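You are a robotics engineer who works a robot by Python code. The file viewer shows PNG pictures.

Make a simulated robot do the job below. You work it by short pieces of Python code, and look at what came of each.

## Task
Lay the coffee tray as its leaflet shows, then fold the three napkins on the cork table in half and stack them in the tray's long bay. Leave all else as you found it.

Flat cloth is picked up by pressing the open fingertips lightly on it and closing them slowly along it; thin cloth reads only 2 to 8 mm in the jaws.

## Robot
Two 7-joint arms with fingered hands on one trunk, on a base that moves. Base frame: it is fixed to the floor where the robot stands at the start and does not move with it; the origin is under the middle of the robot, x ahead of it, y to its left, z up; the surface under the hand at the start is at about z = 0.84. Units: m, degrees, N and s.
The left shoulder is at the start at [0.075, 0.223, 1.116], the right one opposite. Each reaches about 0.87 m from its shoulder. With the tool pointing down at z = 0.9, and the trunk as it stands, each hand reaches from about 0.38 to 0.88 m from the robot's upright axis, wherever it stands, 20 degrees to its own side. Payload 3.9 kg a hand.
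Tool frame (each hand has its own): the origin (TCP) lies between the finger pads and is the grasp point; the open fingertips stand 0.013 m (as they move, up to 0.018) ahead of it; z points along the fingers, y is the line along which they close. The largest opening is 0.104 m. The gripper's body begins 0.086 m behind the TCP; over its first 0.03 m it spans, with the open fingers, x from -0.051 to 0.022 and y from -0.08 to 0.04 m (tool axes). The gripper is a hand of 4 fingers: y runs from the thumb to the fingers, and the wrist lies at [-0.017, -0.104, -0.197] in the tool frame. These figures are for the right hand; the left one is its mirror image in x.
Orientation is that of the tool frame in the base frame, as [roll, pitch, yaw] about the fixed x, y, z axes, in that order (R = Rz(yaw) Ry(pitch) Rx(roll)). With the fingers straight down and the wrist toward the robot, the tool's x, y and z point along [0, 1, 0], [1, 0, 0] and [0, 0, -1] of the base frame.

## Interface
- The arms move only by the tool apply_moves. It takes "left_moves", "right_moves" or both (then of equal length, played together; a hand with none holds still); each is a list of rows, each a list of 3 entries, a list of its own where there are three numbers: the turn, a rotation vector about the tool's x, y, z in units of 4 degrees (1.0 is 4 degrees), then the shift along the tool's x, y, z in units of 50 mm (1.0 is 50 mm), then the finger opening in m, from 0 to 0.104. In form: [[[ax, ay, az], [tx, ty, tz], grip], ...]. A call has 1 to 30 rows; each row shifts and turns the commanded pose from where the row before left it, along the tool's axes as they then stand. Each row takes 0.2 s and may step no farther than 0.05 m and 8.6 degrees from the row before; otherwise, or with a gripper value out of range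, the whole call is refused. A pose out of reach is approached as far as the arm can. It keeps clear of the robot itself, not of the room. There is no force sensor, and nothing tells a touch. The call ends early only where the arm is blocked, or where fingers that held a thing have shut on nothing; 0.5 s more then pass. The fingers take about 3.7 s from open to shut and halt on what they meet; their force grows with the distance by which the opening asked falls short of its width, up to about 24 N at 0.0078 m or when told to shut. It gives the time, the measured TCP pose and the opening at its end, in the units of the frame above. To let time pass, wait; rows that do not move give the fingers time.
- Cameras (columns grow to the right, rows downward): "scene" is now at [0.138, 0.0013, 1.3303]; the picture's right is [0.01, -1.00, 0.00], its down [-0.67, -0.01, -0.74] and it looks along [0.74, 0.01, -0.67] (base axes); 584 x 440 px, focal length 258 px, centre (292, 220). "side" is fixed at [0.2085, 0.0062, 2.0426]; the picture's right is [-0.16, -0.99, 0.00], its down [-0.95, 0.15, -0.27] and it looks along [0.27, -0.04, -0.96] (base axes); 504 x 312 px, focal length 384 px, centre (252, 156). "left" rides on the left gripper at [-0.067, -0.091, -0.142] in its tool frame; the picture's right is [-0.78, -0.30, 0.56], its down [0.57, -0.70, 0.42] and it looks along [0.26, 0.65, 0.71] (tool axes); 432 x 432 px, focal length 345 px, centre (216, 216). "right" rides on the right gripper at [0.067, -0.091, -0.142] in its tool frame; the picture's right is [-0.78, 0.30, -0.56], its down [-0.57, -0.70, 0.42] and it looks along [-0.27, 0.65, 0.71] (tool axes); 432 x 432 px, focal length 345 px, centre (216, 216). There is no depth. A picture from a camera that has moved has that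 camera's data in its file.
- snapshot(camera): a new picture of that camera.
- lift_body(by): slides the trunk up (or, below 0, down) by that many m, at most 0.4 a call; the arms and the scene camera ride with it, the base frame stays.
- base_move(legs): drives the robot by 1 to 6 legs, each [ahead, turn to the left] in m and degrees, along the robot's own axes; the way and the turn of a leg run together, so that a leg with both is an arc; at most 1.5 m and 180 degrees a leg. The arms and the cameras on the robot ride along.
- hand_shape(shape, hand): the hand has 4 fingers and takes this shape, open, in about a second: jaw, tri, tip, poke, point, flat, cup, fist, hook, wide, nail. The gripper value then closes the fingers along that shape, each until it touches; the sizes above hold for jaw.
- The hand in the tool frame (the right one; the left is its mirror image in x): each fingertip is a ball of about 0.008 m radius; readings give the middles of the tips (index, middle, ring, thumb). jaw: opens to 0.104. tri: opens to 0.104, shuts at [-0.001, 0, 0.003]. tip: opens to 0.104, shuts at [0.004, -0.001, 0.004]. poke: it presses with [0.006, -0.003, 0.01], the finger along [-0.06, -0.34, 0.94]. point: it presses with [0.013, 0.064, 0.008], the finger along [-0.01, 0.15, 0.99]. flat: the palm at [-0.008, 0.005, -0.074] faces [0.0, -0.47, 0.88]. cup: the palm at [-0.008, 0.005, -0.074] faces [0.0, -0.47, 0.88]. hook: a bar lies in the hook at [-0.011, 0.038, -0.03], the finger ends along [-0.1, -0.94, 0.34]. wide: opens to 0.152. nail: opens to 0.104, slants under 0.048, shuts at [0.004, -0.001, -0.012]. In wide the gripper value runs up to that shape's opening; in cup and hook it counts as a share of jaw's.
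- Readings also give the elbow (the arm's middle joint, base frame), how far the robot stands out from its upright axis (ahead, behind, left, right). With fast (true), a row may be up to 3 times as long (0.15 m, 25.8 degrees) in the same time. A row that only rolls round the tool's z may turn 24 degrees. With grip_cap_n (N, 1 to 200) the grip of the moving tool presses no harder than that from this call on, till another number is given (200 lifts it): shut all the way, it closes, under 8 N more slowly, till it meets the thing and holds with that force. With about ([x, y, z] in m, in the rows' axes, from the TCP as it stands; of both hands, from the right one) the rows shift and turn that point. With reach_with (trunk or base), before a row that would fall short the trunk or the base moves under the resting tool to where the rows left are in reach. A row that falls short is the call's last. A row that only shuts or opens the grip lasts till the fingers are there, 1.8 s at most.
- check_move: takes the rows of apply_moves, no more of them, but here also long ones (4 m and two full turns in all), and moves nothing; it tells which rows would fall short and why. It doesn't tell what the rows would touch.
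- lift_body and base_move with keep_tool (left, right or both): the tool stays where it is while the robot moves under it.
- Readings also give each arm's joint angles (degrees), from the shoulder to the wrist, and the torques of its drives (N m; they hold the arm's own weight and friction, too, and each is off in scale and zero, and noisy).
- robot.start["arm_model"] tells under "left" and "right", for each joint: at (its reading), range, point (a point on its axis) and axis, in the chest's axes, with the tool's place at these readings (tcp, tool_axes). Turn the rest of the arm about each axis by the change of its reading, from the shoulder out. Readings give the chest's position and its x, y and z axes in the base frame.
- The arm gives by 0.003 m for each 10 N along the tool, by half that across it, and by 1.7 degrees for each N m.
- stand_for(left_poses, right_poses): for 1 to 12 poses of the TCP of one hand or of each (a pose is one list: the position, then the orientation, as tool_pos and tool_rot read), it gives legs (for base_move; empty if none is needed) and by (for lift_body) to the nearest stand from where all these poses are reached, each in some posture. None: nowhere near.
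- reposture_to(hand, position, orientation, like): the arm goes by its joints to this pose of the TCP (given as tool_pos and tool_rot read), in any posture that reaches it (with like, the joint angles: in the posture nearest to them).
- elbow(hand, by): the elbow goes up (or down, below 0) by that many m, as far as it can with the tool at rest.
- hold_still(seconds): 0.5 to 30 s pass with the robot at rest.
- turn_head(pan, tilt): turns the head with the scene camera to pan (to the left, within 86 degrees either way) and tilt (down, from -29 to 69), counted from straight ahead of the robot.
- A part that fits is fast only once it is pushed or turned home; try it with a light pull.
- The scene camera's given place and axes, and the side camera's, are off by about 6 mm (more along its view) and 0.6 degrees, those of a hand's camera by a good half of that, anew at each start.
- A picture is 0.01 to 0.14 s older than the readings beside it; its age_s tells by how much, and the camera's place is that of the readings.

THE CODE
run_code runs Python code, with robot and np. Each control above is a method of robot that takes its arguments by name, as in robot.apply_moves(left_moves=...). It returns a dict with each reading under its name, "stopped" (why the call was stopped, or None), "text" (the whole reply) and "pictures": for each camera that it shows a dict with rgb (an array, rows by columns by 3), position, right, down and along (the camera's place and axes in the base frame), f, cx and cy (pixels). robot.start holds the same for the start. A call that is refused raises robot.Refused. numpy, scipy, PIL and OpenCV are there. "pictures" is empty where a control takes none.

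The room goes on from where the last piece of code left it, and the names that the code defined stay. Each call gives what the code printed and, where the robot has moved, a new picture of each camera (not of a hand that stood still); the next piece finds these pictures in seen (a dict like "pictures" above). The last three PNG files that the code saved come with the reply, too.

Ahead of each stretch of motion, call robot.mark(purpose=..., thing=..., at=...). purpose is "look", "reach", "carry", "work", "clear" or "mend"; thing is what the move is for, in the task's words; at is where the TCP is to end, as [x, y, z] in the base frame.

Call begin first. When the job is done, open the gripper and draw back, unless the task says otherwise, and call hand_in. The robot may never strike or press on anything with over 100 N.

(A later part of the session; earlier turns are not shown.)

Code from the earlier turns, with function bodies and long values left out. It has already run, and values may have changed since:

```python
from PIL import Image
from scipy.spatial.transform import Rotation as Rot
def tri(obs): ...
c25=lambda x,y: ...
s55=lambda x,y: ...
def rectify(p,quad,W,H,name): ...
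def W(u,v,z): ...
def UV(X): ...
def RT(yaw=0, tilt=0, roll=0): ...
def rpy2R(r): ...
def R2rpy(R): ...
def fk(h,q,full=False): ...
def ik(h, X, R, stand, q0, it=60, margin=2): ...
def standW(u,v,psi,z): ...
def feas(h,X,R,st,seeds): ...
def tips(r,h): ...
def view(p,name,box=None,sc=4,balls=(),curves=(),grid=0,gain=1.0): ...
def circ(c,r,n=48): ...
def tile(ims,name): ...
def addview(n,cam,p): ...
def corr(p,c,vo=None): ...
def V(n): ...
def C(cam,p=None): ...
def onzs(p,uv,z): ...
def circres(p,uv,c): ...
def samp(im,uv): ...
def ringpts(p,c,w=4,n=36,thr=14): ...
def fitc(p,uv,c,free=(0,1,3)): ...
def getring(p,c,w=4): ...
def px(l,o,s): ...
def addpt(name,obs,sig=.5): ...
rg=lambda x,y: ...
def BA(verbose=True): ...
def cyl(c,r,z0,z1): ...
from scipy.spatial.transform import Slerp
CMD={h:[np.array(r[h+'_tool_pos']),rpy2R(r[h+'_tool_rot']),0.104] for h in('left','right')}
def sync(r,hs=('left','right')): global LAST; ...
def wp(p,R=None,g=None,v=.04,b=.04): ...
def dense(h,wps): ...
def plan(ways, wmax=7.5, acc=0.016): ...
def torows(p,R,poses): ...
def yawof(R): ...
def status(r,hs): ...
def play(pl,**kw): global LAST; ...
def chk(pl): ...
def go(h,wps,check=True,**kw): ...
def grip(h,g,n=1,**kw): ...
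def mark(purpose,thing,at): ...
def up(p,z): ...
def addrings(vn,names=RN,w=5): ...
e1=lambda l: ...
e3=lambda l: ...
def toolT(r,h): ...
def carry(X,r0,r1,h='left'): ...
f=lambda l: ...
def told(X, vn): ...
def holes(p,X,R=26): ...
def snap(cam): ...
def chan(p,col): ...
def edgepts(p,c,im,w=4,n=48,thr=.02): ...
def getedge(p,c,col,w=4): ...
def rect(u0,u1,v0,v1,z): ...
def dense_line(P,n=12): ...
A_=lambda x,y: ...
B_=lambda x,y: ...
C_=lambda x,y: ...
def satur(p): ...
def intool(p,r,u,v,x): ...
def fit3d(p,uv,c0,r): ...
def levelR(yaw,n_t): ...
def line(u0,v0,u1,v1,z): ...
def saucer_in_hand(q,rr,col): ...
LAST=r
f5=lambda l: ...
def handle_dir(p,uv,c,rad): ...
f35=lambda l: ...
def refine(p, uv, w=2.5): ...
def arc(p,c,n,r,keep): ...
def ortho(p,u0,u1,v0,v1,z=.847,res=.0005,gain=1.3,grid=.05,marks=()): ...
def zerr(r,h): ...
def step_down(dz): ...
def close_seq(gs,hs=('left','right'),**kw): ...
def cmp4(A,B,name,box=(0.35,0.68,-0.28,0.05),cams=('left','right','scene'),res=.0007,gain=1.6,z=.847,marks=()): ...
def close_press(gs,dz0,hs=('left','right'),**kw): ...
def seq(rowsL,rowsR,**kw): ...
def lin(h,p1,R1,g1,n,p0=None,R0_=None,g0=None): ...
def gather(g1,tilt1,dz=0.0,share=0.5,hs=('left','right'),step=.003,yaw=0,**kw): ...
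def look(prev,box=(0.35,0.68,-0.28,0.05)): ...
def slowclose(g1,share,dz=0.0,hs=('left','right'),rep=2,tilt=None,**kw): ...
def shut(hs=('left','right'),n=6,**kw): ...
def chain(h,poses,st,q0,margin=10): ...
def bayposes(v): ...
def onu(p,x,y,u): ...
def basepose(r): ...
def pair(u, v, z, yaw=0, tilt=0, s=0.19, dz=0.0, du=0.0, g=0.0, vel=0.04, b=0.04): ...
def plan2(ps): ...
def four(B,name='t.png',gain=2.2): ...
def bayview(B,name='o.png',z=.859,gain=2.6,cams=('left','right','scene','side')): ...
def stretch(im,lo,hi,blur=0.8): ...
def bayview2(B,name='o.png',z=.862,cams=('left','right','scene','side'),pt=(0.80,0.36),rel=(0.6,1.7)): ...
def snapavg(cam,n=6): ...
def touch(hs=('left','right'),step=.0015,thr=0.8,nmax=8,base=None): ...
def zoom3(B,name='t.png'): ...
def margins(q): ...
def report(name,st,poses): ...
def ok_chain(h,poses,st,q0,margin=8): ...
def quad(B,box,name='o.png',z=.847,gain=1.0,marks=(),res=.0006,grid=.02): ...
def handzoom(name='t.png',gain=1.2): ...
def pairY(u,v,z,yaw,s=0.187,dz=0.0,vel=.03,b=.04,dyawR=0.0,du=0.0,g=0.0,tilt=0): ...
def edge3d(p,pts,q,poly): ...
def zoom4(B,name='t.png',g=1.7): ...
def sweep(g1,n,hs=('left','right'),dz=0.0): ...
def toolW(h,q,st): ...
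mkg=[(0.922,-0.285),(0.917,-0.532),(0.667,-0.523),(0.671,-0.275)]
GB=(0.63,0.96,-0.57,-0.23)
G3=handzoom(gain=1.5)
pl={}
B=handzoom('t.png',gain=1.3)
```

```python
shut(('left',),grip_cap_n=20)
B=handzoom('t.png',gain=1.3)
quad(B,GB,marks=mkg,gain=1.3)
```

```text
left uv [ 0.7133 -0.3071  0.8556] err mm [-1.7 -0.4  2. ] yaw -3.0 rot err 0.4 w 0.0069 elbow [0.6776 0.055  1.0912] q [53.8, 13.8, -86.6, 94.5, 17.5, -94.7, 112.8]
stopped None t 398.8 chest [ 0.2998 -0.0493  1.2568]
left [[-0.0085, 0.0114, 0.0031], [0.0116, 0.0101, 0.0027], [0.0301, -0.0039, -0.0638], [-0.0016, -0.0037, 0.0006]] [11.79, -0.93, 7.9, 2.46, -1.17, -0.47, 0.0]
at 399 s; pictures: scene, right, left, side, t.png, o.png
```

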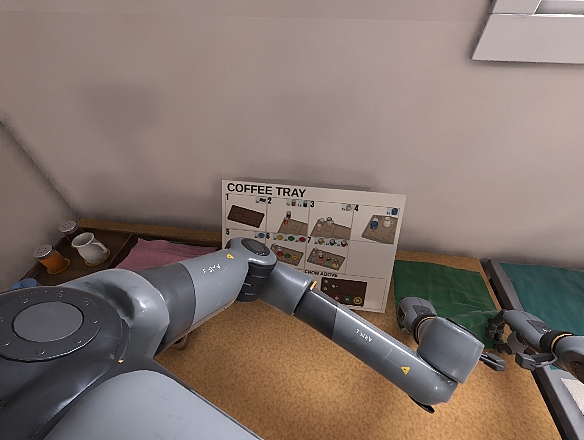

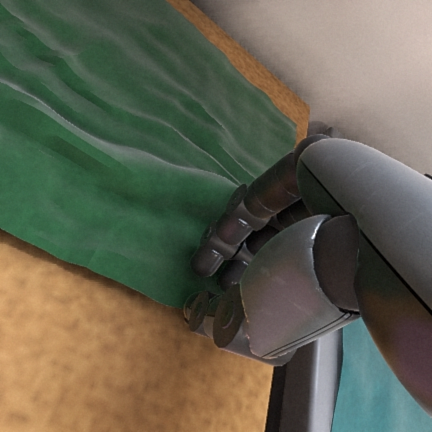

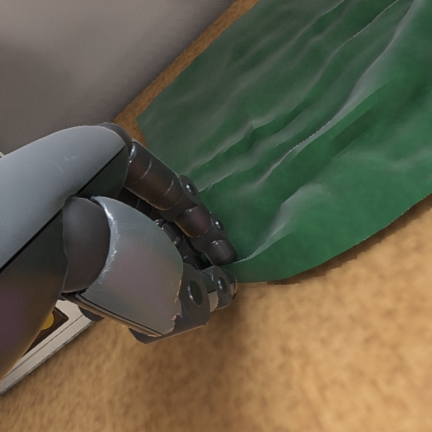

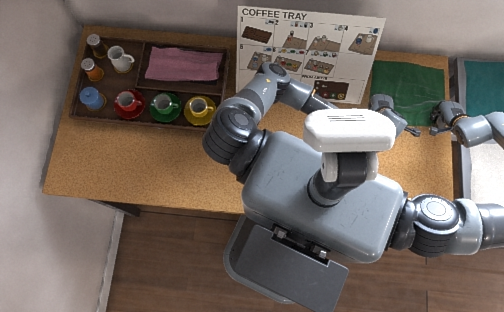

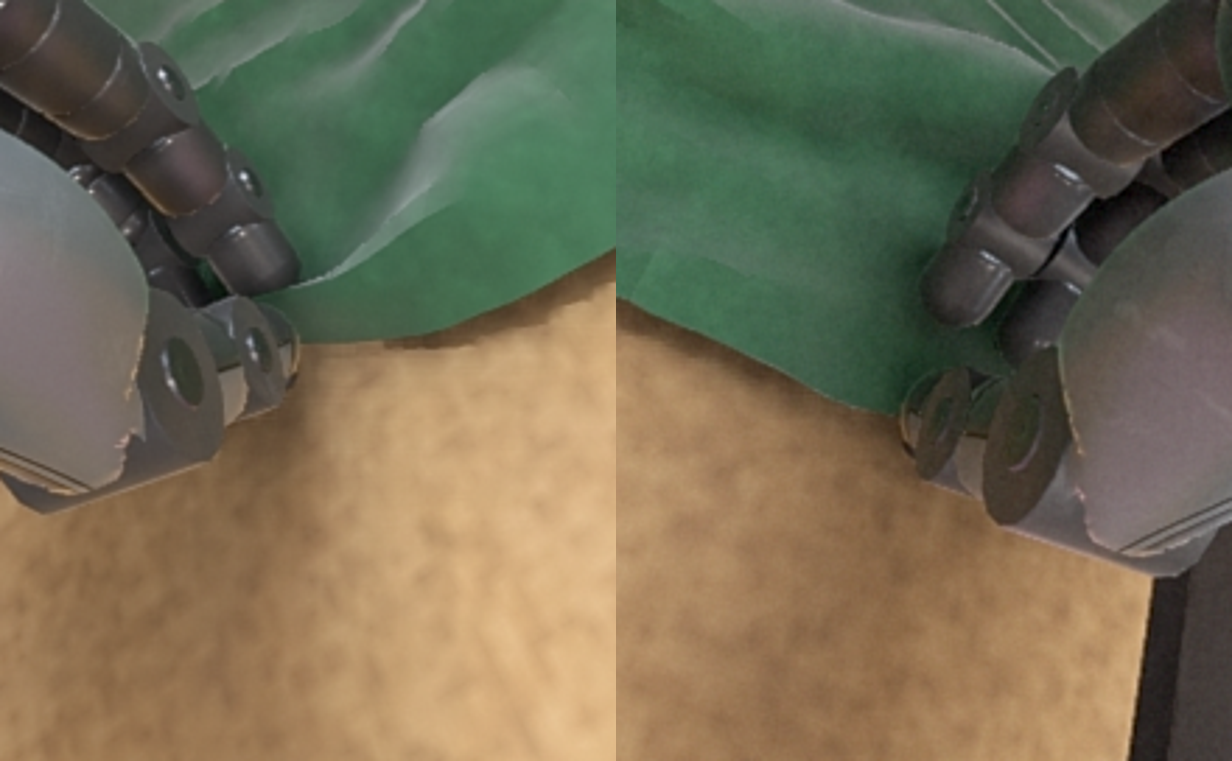

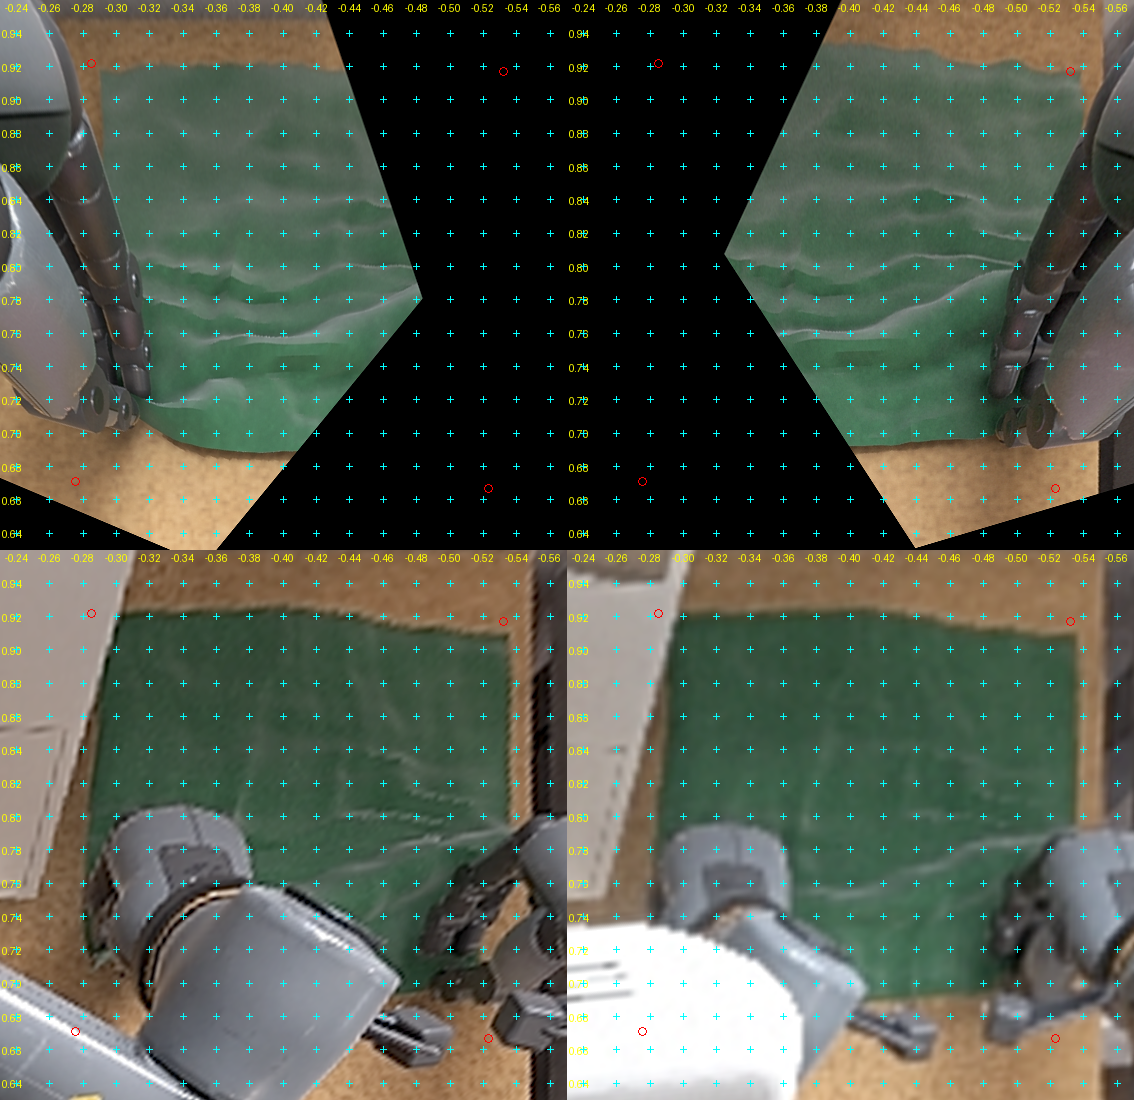

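```python
mark('mend','green napkin',W(0.738,-0.495,0.857))
h='right';R_=RT(-3,0)
rows=lin(h,W(0.716,-0.4944,0.864),R_,0.018,2)
rows+=lin(h,W(0.738,-0.4955,0.866),R_,0.051,6,*rows[-1])
rows+=lin(h,W(0.738,-0.4955,0.8635),R_,0.051,2,*rows[-1])
try: play({h:rows},grip_cap_n=16)
except RuntimeError as e: print(e)
print(LAST['right_fingertips'],LAST['right_joint torques'],LAST['left_width'])
FREE=np.array(LAST['right_fingertips'])
B=handzoom('t.png',gain=1.3)
quad(B,GB,marks=mkg,gain=1.3)
```

```text
right uv [ 0.7367 -0.4964  0.8635] err mm [-1.3 -0.9  0. ] yaw -3.3 rot err 0.3 w 0.05 elbow [ 0.369 -0.57   1.271] q [65.9, 77.9, -95.8, 92.8, -106.9, 19.7, -152.7]
stopped None t 401.1 chest [ 0.3    -0.0496  1.2568]
[[0.0104, 0.0329, 0.004], [-0.0112, 0.0328, 0.0038], [-0.0307, -0.0069, -0.0543], [0.0005, -0.0337, 0.002]] [10.82, 10.99, 6.58, -1.09, 0.53, -0.64, -0.08] 0.0069
at 401 s; pictures: scene, right, side, t.png, o.png
```

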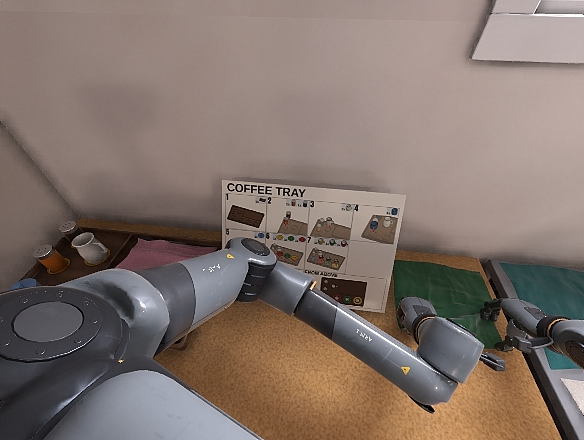

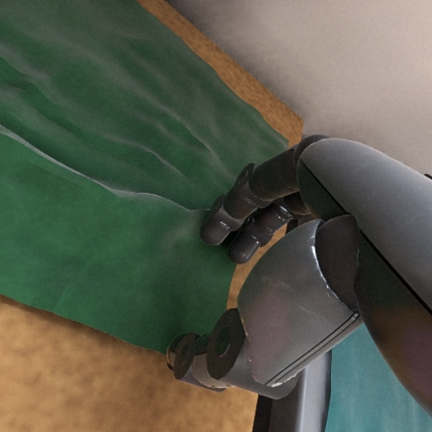

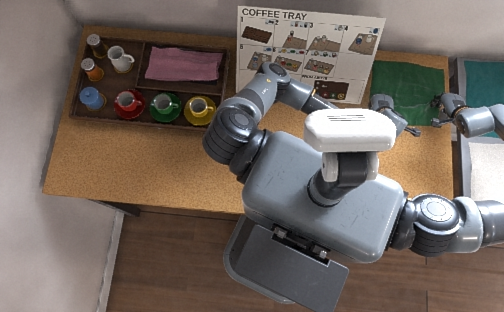

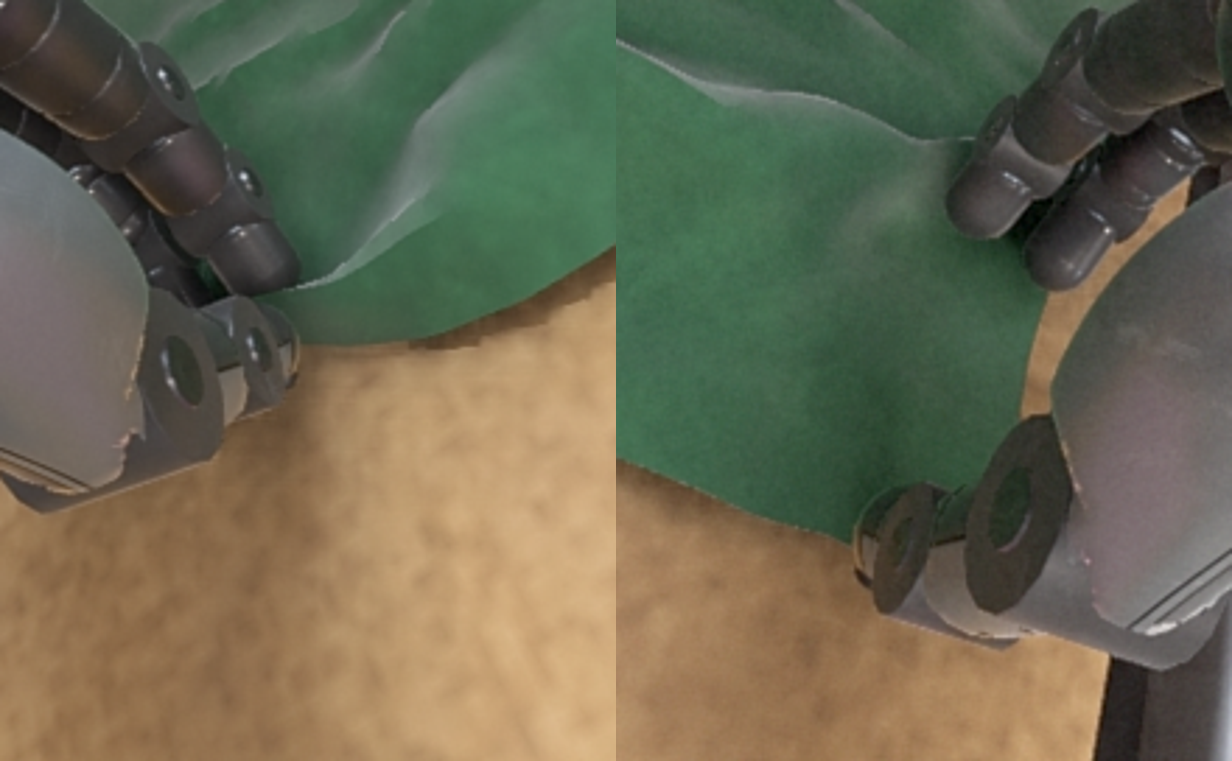

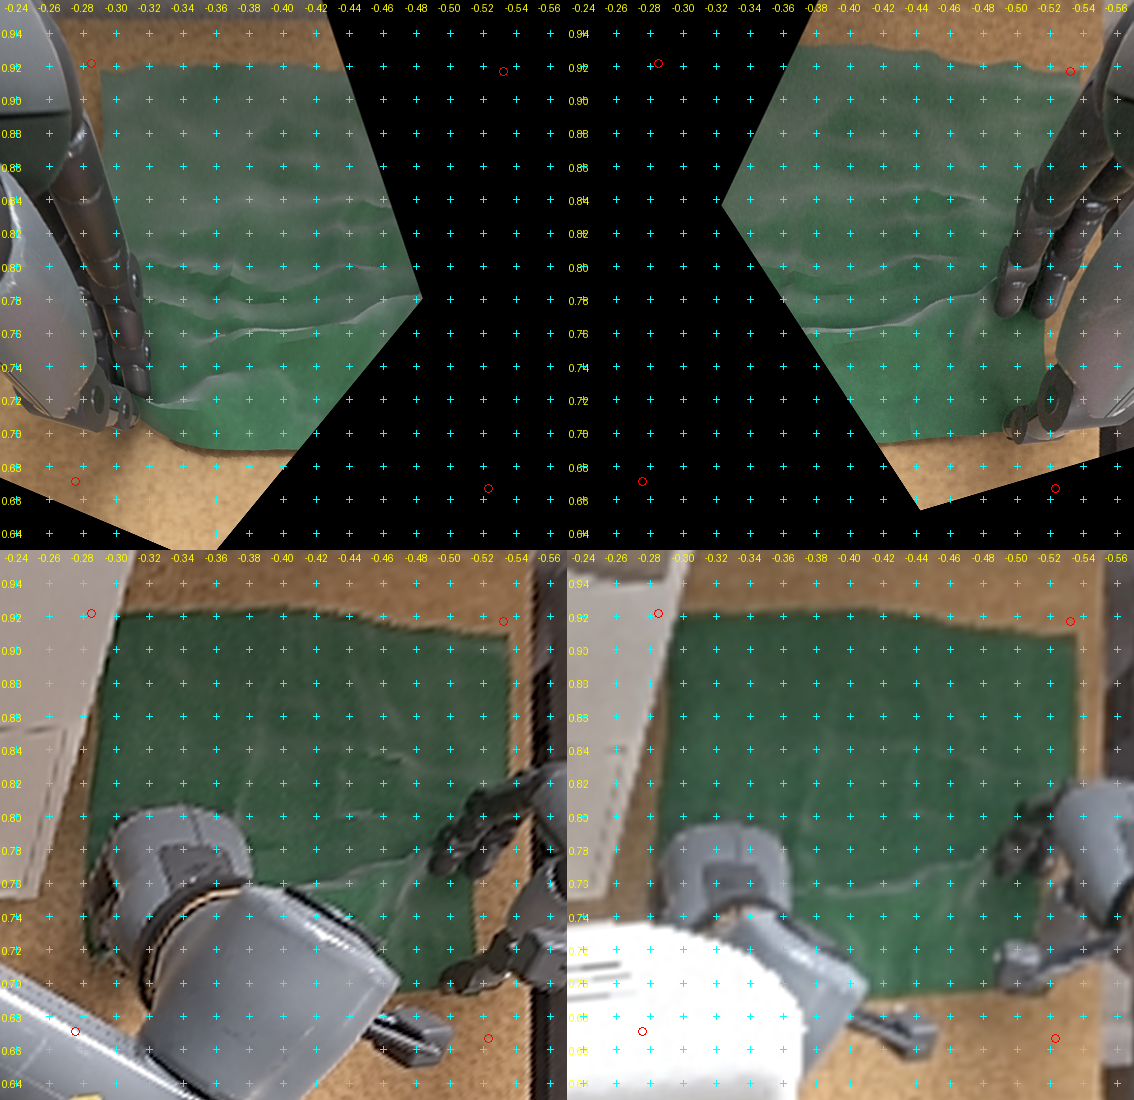

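```python
mark('reach','green napkin',W(0.738,-0.483,0.856))
h='right';R_=RT(-3,0.4)
rows=lin(h,W(0.7385,-0.483,0.8635),R_,0.051,2)
rows+=lin(h,W(0.7385,-0.4825,0.8565),R_,0.051,3,*rows[-1])
try: play({h:rows})
except RuntimeError as e: print(e)
print(LAST['right_fingertips'],LAST['right_joint torques'],LAST['left_width'])
print(np.round(1000*(np.array(LAST['right_fingertips'])-FREE),1))
B=handzoom('t.png',gain=1.3)
```

```text
right uv [ 0.7376 -0.4829  0.857 ] err mm [-0.9 -0.4  0.5] yaw -3.3 rot err 0.3 w 0.05 elbow [ 0.3731 -0.5702  1.2649] q [64.8, 76.7, -94.1, 94.1, -113.8, 20.7, -145.7]
stopped None t 402.4 chest [ 0.2999 -0.0494  1.2568]
[[0.0104, 0.0329, 0.004], [-0.0108, 0.0322, 0.0034], [-0.0307, -0.0069, -0.0543], [0.0005, -0.0337, 0.002]] [10.87, 11.63, 6.28, -0.72, 0.43, -0.5, -0.06] 0.0069
[[ 0.   0.   0. ]
 [ 0.4 -0.6 -0.4]
 [ 0.   0.   0. ]
 [ 0.   0.   0. ]]
at 402 s; pictures: scene, right, side, t.png
```

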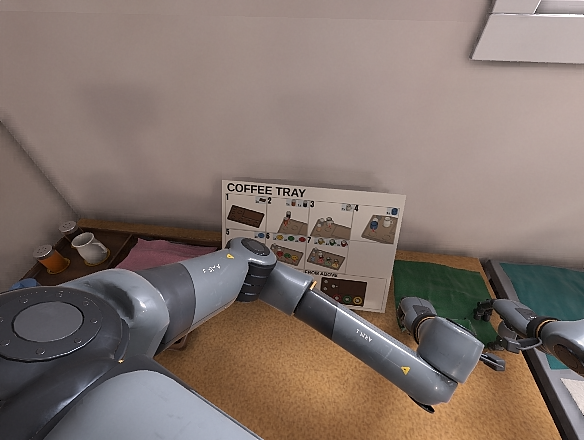

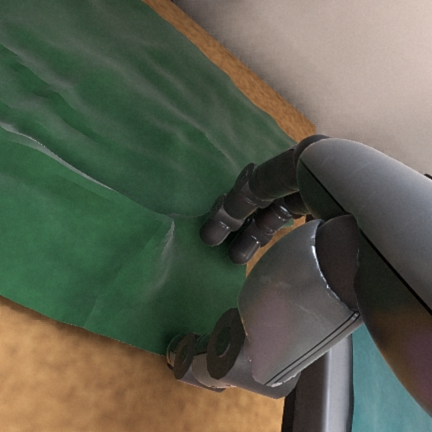

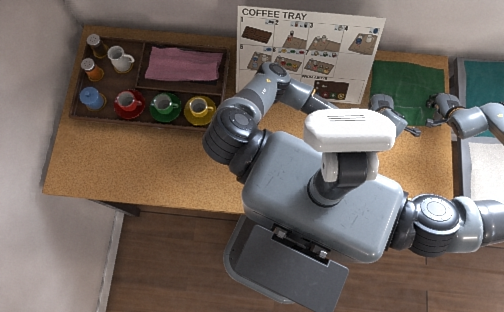

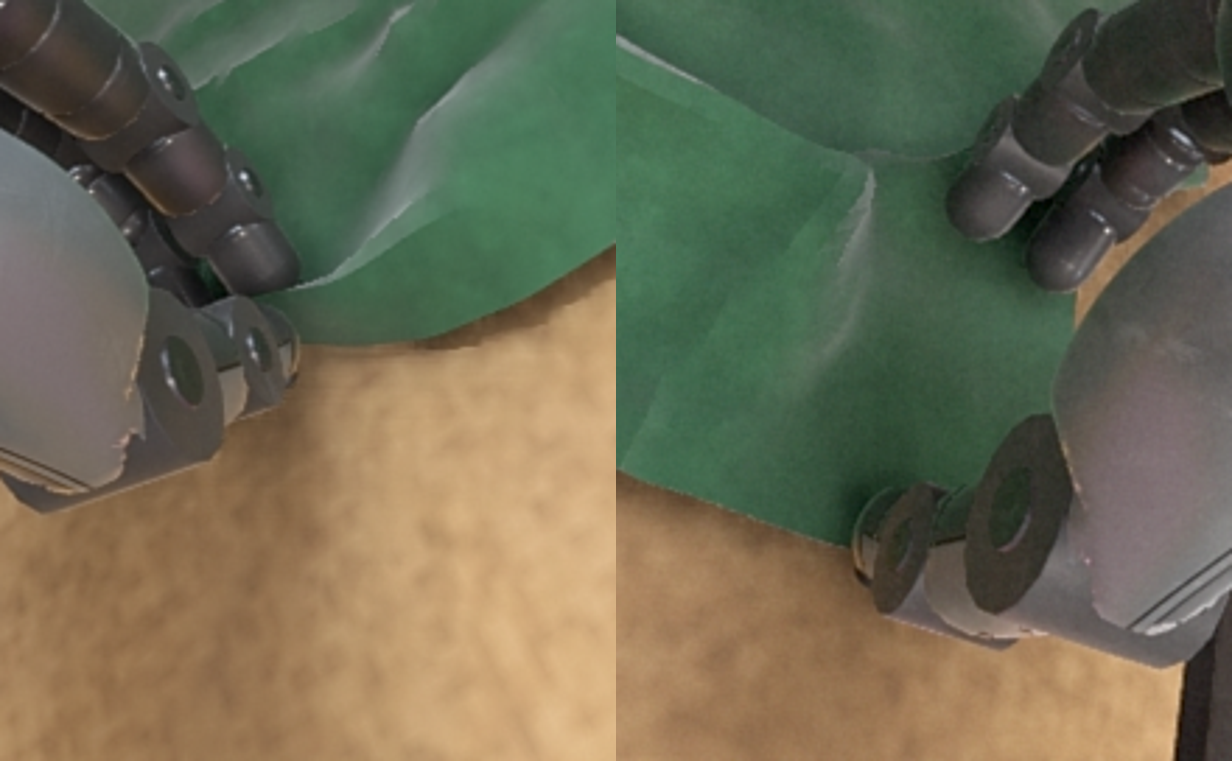

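```python
mark('work','green napkin',W(0.7415,-0.4825,0.855))
h='right';R_=RT(-3,0.4)
rows=lin(h,W(0.7413,-0.4825,0.8568),R_,0.045,2)
rows+=lin(h,W(0.7413,-0.4825,0.8538),RT(-3,1.0),0.045,3,*rows[-1])
try: play({h:rows})
except RuntimeError as e: print(e)
print(LAST['right_fingertips'],LAST['right_joint torques'],LAST['left_width'])
print(np.round(1000*(np.array(LAST['right_fingertips'])-FREE),1))
B=handzoom('t.png',gain=1.3)
```

```text
right uv [ 0.7399 -0.482   0.8569] err mm [-1.4  0.5  3.1] yaw -3.3 rot err 0.4 w 0.0361 elbow [ 0.3743 -0.5701  1.2641] q [64.6, 76.3, -93.8, 93.9, -114.7, 20.5, -145.0]
stopped None t 403.9 chest [ 0.2999 -0.049   1.2565]
[[0.0098, 0.0253, 0.0043], [-0.0114, 0.0265, 0.0031], [-0.03, -0.0064, -0.0599], [0.0001, -0.0245, 0.0023]] [9.76, 9.37, 4.53, -1.05, 0.4, -0.14, -0.28] 0.0069
[[-0.6 -7.6  0.3]
 [-0.2 -6.3 -0.7]
 [ 0.7  0.5 -5.6]
 [-0.4  9.2  0.3]]
at 404 s; pictures: scene, right, side, t.png
```

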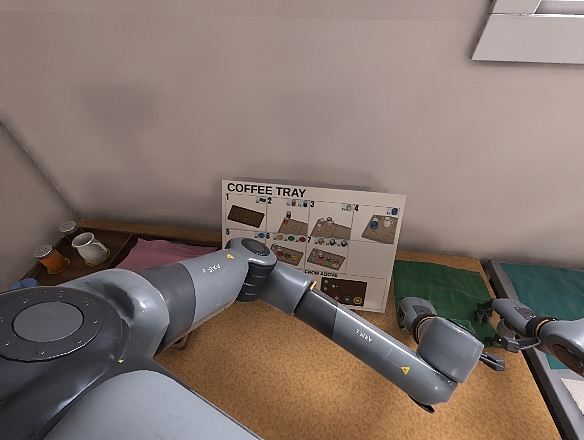

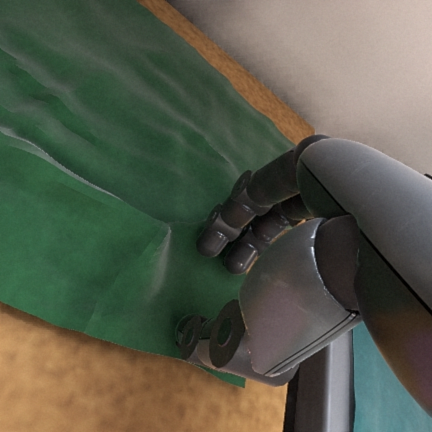

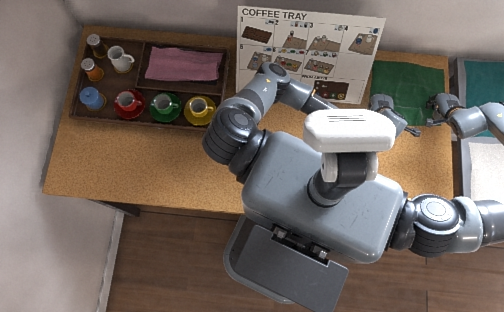

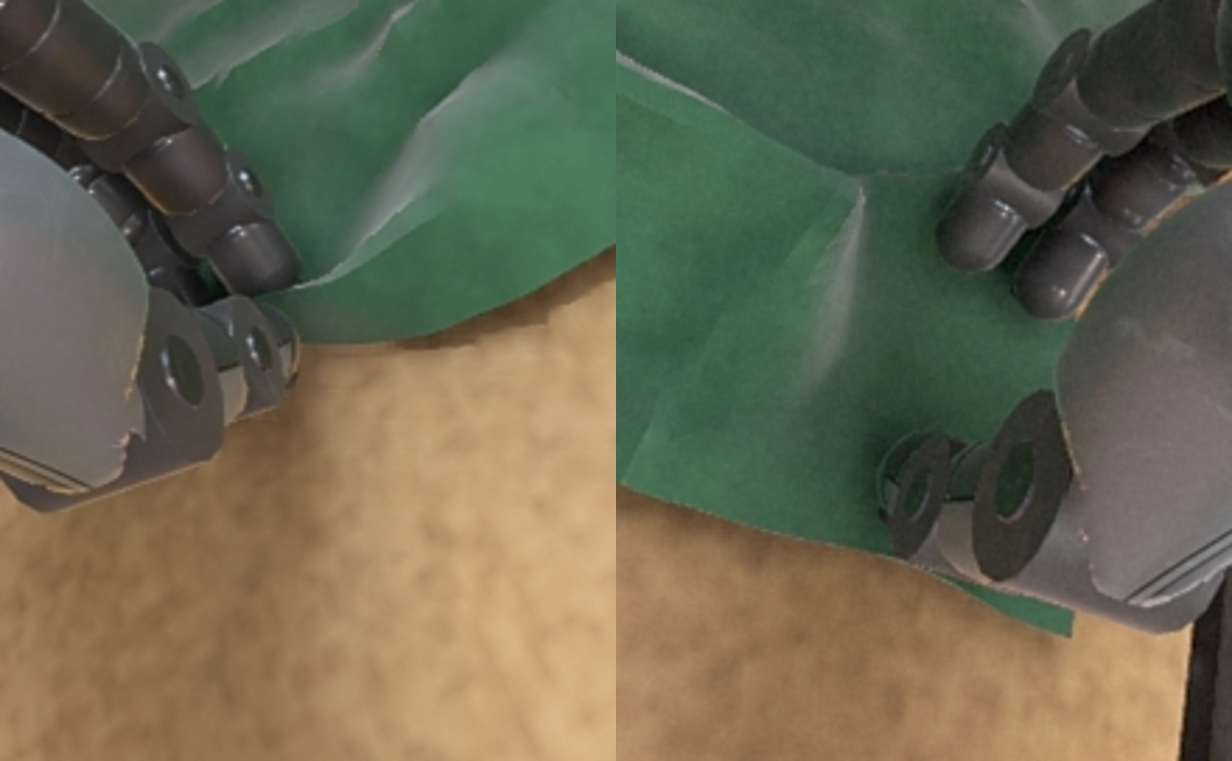

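```python
h='right';p0,R_,g0=CMD[h];R1=RT(-3,2.0);sl=Slerp([0,1],Rot.from_matrix([R_,R1]))
gs=[.045,.045,.042,.042,.039,.039,.036,.036,.033,.033]
rows=[(p0-np.array([0,0,.00004*(i+1)]),sl(min(1,(i+1)/2)).as_matrix(),g) for i,g in enumerate(gs)]
try: play({h:rows})
except RuntimeError as e: print(e)
print(LAST['right_fingertips'],LAST['right_joint torques'],LAST['left_width'])
B=handzoom('t.png',gain=1.3)
```

```text
right uv [ 0.7389 -0.4817  0.8573] err mm [-2.4  0.8  3.9] yaw -3.2 rot err 0.3 w 0.0281 elbow [ 0.3721 -0.5705  1.2629] q [63.9, 76.7, -92.9, 94.7, -117.7, 20.7, -142.6]
stopped None t 407.3 chest [ 0.2995 -0.0489  1.2565]
[[0.0091, 0.0212, 0.0044], [-0.0109, 0.0225, 0.0028], [-0.0301, -0.0067, -0.0589], [0.0, -0.0218, 0.0017]] [9.86, 9.17, 5.13, -1.69, 0.36, -0.33, -0.24] 0.0069
at 407 s; pictures: scene, right, side, t.png
```

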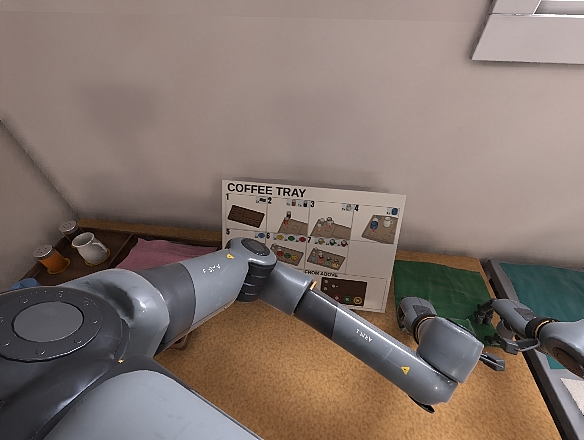

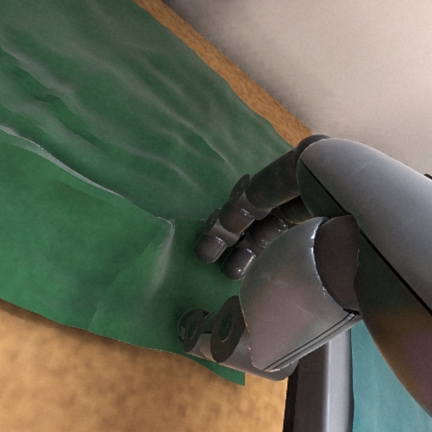

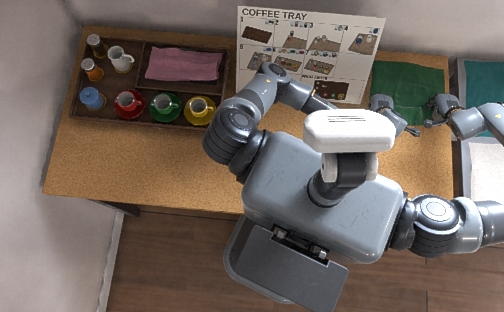

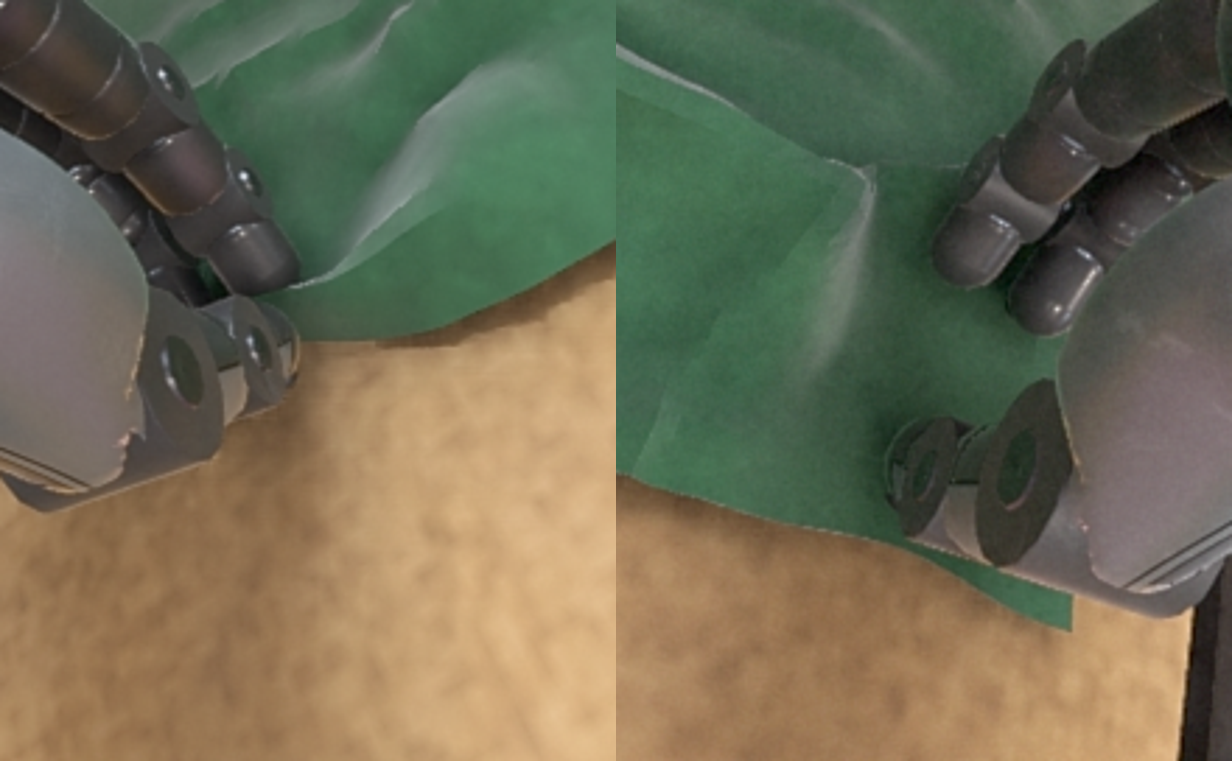

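```python
h='right';p0,R_,g0=CMD[h]
gs=[.030,.030,.027,.027,.024,.024,.021,.021,.018,.018]
rows=[(p0+np.array([0,0,.00003*(i+1)]),R_,g) for i,g in enumerate(gs)]
try: play({h:rows})
except RuntimeError as e: print(e)
print(LAST['right_fingertips'],LAST['right_joint torques'],LAST['left_width'])
B=handzoom('t.png',gain=1.3)
```

```text
time_s: 409.7
left_tool_pos: [0.6104, -0.4801, 0.8559]
left_tool_rot: [178.9, 0.1, 72.2]
left_width: 0.0069
left_shape: tri
left_fingertips: [[-0.0085, 0.0114, 0.0031], [0.0116, 0.0101, 0.0027], [0.0301, -0.0039, -0.0638], [-0.0011, -0.0045, 0.001]]
left_joint angles: [53.8, 13.8, -86.6, 94.6, 17.6, -95.0, 112.8]
left_joint torques: [11.9, -1.56, 8.18, 2.74, -1.29, -0.53, -0.02]
left_elbow: [0.669, -0.1211, 1.0912]
right_tool_pos: [0.5935, -0.6568, 0.8582]
right_tool_rot: [178.1, 0.2, 71.9]
right_width: 0.025
right_shape: tri
right_fingertips: [[0.0081, 0.0191, 0.0042], [-0.0103, 0.0198, 0.0043], [-0.0292, -0.007, -0.0541], [0.0004, -0.0245, 0.0033]]
right_joint angles: [64.1, 76.6, -92.8, 94.6, -117.5, 20.6, -142.7]
right_joint torques: [9.55, 12.07, 5.04, -0.72, 0.41, -0.12, -0.14]
right_elbow: [0.214, -0.647, 1.263]
right joints allow a turn about the tool's z of: [360.0, 0.0]
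trunk travel left (down, up): [-0.71, 0.23]
robot x, y, heading: [0.2794, -0.1298, -34.5]
stands out: [0.62, 0.24, 0.3, 0.54]
chest position: [0.278, -0.1253, 1.2565]
chest axes: [[0.8232, -0.5678, -0.0001], [0.5678, 0.8232, 0.0], [0.0001, 0.0, 1.0]]
head pan, tilt: [27.0, 44.9]
stopped in row 6 (right hand): the held thing left the tool; the commanded pose is now the measured one
right uv [ 0.7424 -0.4821  0.8582] err mm [1.1 0.4 4.5] yaw -3.2 rot err 0.3 w 0.025 elbow [ 0.3732 -0.5702  1.263 ] q [64.1, 76.6, -92.8, 94.6, -117.5, 20.6, -142.7]
stopped stopped in row 6 (right hand): the held thing left the tool; the commanded pose is now the measured one t 409.7 chest [ 0.3009 -0.0496  1.2565]
move fell short
[[0.0081, 0.0191, 0.0042], [-0.0103, 0.0198, 0.0043], [-0.0292, -0.007, -0.0541], [0.0004, -0.0245, 0.0033]] [9.55, 12.07, 5.04, -0.72, 0.41, -0.12, -0.14] 0.0069
at 410 s; pictures: scene, right, side, t.png
```

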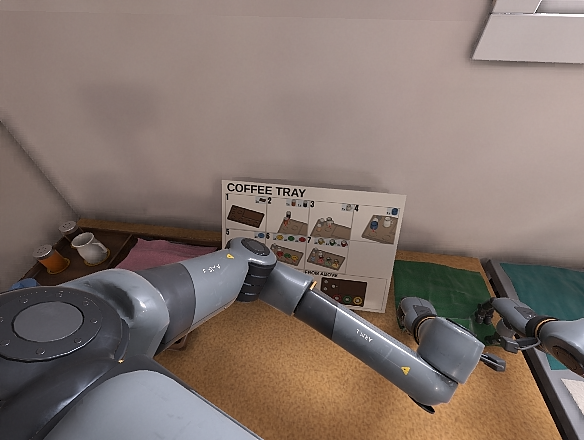

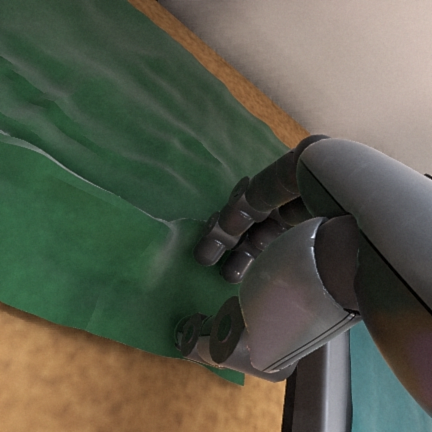

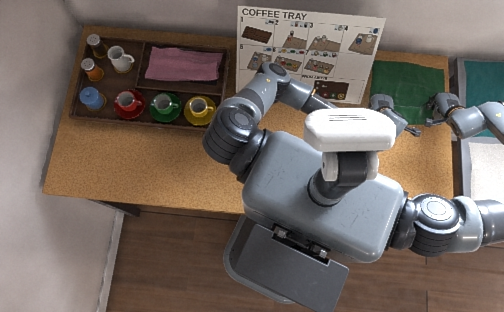

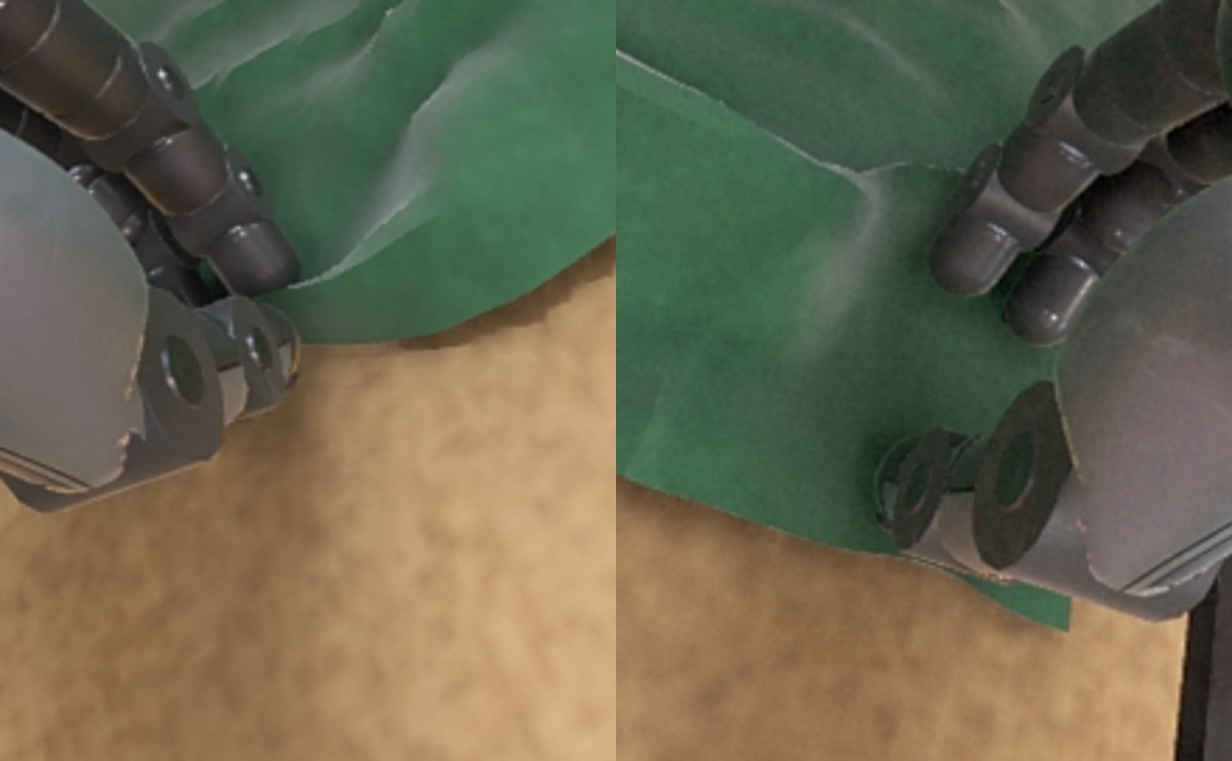

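```python
CMD['right'][2]=0.024
Br=snapavg('right',4);Bl=snapavg('left',4)
def tips(h):
    p=np.array(LAST[h+'_tool_pos']);R=rpy2R(LAST[h+'_tool_rot']);return [UV(p+R@np.array(t)) for t in LAST[h+'_fingertips']]
T=tips('right');print(np.round(T,4))
mk=[(t[0],t[1]) for i,t in enumerate(T) if i!=2]
a=ortho(Br,0.67,0.84,-0.55,-0.38,z=.846,res=.00025,gain=1.5,grid=.01,marks=mk)
b=ortho(Bl,0.67,0.84,-0.45,-0.28,z=.846,res=.00025,gain=1.5,grid=.01,marks=[(t[0],t[1]) for i,t in enumerate(tips('left')) if i!=2])
im=Image.new('RGB',(a.width*2,a.height));im.paste(b,(0,0));im.paste(a,(a.width,0));im.save('o.png')
```

```text
[[ 0.7621 -0.4751  0.8546]
 [ 0.7618 -0.4935  0.8546]
 [ 0.732  -0.5106  0.9121]
 [ 0.7181 -0.4804  0.8541]]
at 410 s; pictures: o.png
```

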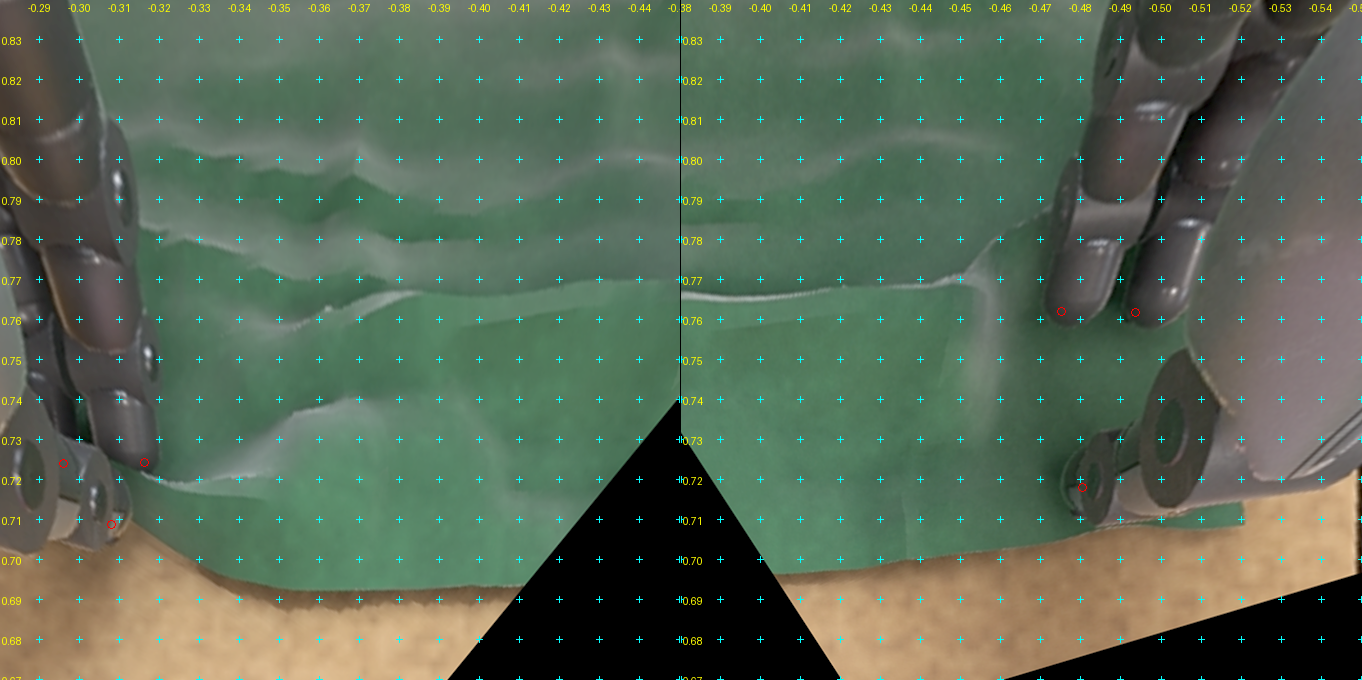

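```python
mark('mend','green napkin',W(0.732,-0.482,0.856))
h='right'
rows=lin(h,W(0.7424,-0.4821,0.8615),RT(-3,1.5),0.027,1)
rows+=lin(h,W(0.7325,-0.482,0.8615),RT(-3,2.3),0.048,4,*rows[-1])
rows+=lin(h,W(0.7325,-0.482,0.8545),RT(-3,2.3),0.048,4,*rows[-1])
try: play({h:rows})
except RuntimeError as e: print(e)
print(LAST['right_fingertips'],LAST['right_joint torques'],LAST['left_width'])
def rview(name='o.png'):
    Br=snapavg('right',3);T=tips('right');print(np.round(T,4))
    a=ortho(Br,0.67,0.84,-0.55,-0.38,z=.846,res=.00025,gain=1.5,grid=.01,marks=[(t[0],t[1]) for i,t in enumerate(T) if i!=2])
    b=view(Br,None,(130,200,300,370),680/170,gain=1.5)
    im=Image.new('RGB',(a.width+b.width,a.height));im.paste(a,(0,0));im.paste(b,(a.width,0));im.save(name)
rview()
```

```text
right uv [ 0.732 -0.482  0.858] err mm [-0.5  0.   3.5] yaw -3.2 rot err 0.2 w 0.0481 elbow [ 0.3642 -0.5717  1.2639] q [62.8, 78.1, -92.0, 96.5, -120.1, 20.3, -140.8]
stopped None t 411.7 chest [ 0.3    -0.0495  1.2569]
[[0.0098, 0.0325, 0.004], [-0.0103, 0.0322, 0.0039], [-0.0292, -0.007, -0.0541], [-0.0009, -0.0342, 0.0031]] [8.86, 8.0, 3.88, -0.14, 0.49, -0.32, -0.17] 0.0069
[[ 0.7652 -0.474   0.8553]
 [ 0.7638 -0.4941  0.8555]
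 [ 0.7212 -0.5105  0.9118]
 [ 0.698  -0.481   0.8535]]
at 412 s; pictures: scene, right, side, o.png
```

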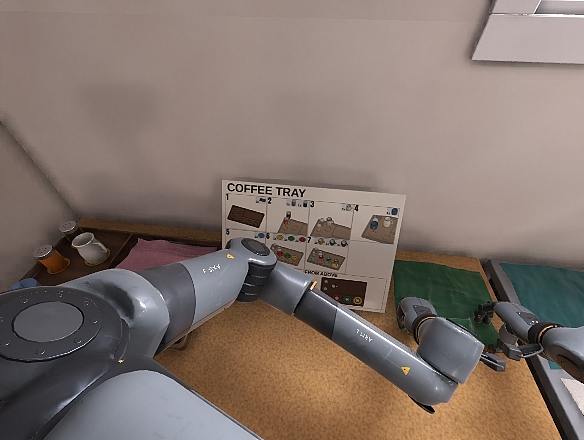

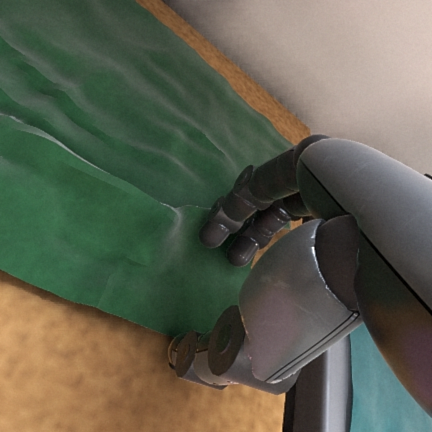

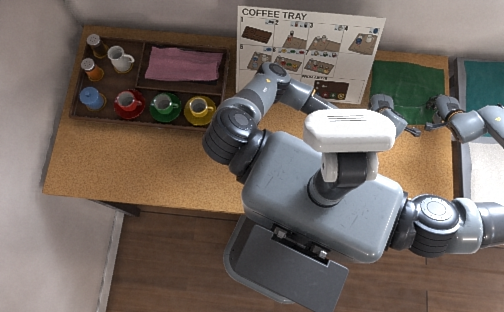

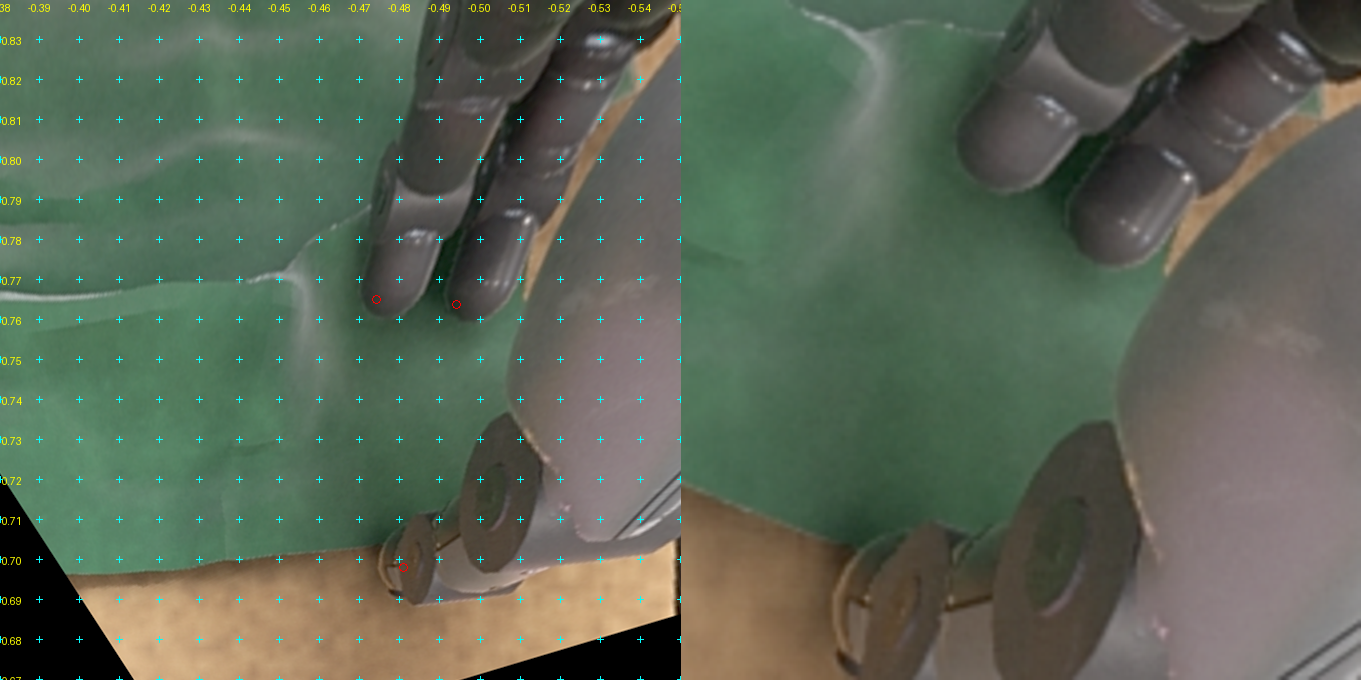

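```python
mark('work','green napkin',W(0.732,-0.482,0.856))
h='right'
rows=lin(h,W(0.7325,-0.482,0.8542),RT(-3,0.8),0.048,2)
p0=rows[-1][0]
gs=[.045,.045,.042,.042,.039,.039]
rows+=[(p0-np.array([0,0,.00004*(i+1)]),RT(-3,0.8),g) for i,g in enumerate(gs)]
try: play({h:rows})
except RuntimeError as e: print(e)
print(LAST['right_fingertips'],LAST['right_joint torques'],LAST['left_width'])
rview()
```

```text
right uv [ 0.733  -0.4818  0.8573] err mm [0.5 0.2 3.3] yaw -3.0 rot err 0.2 w 0.0389 elbow [ 0.3692 -0.5713  1.2659] q [64.2, 77.5, -93.6, 95.3, -115.7, 20.5, -144.5]
stopped None t 413.7 chest [ 0.3002 -0.0495  1.2568]
[[0.0087, 0.0276, 0.0037], [-0.0113, 0.0273, 0.004], [-0.0292, -0.007, -0.0541], [0.0001, -0.0288, 0.0032]] [8.52, 8.96, 3.14, -0.35, 0.48, -0.03, -0.18] 0.0069
[[ 0.7611 -0.4746  0.8541]
 [ 0.7598 -0.4945  0.8538]
 [ 0.7236 -0.5106  0.9113]
 [ 0.7043 -0.4802  0.8536]]
at 414 s; pictures: scene, right, side, o.png
```

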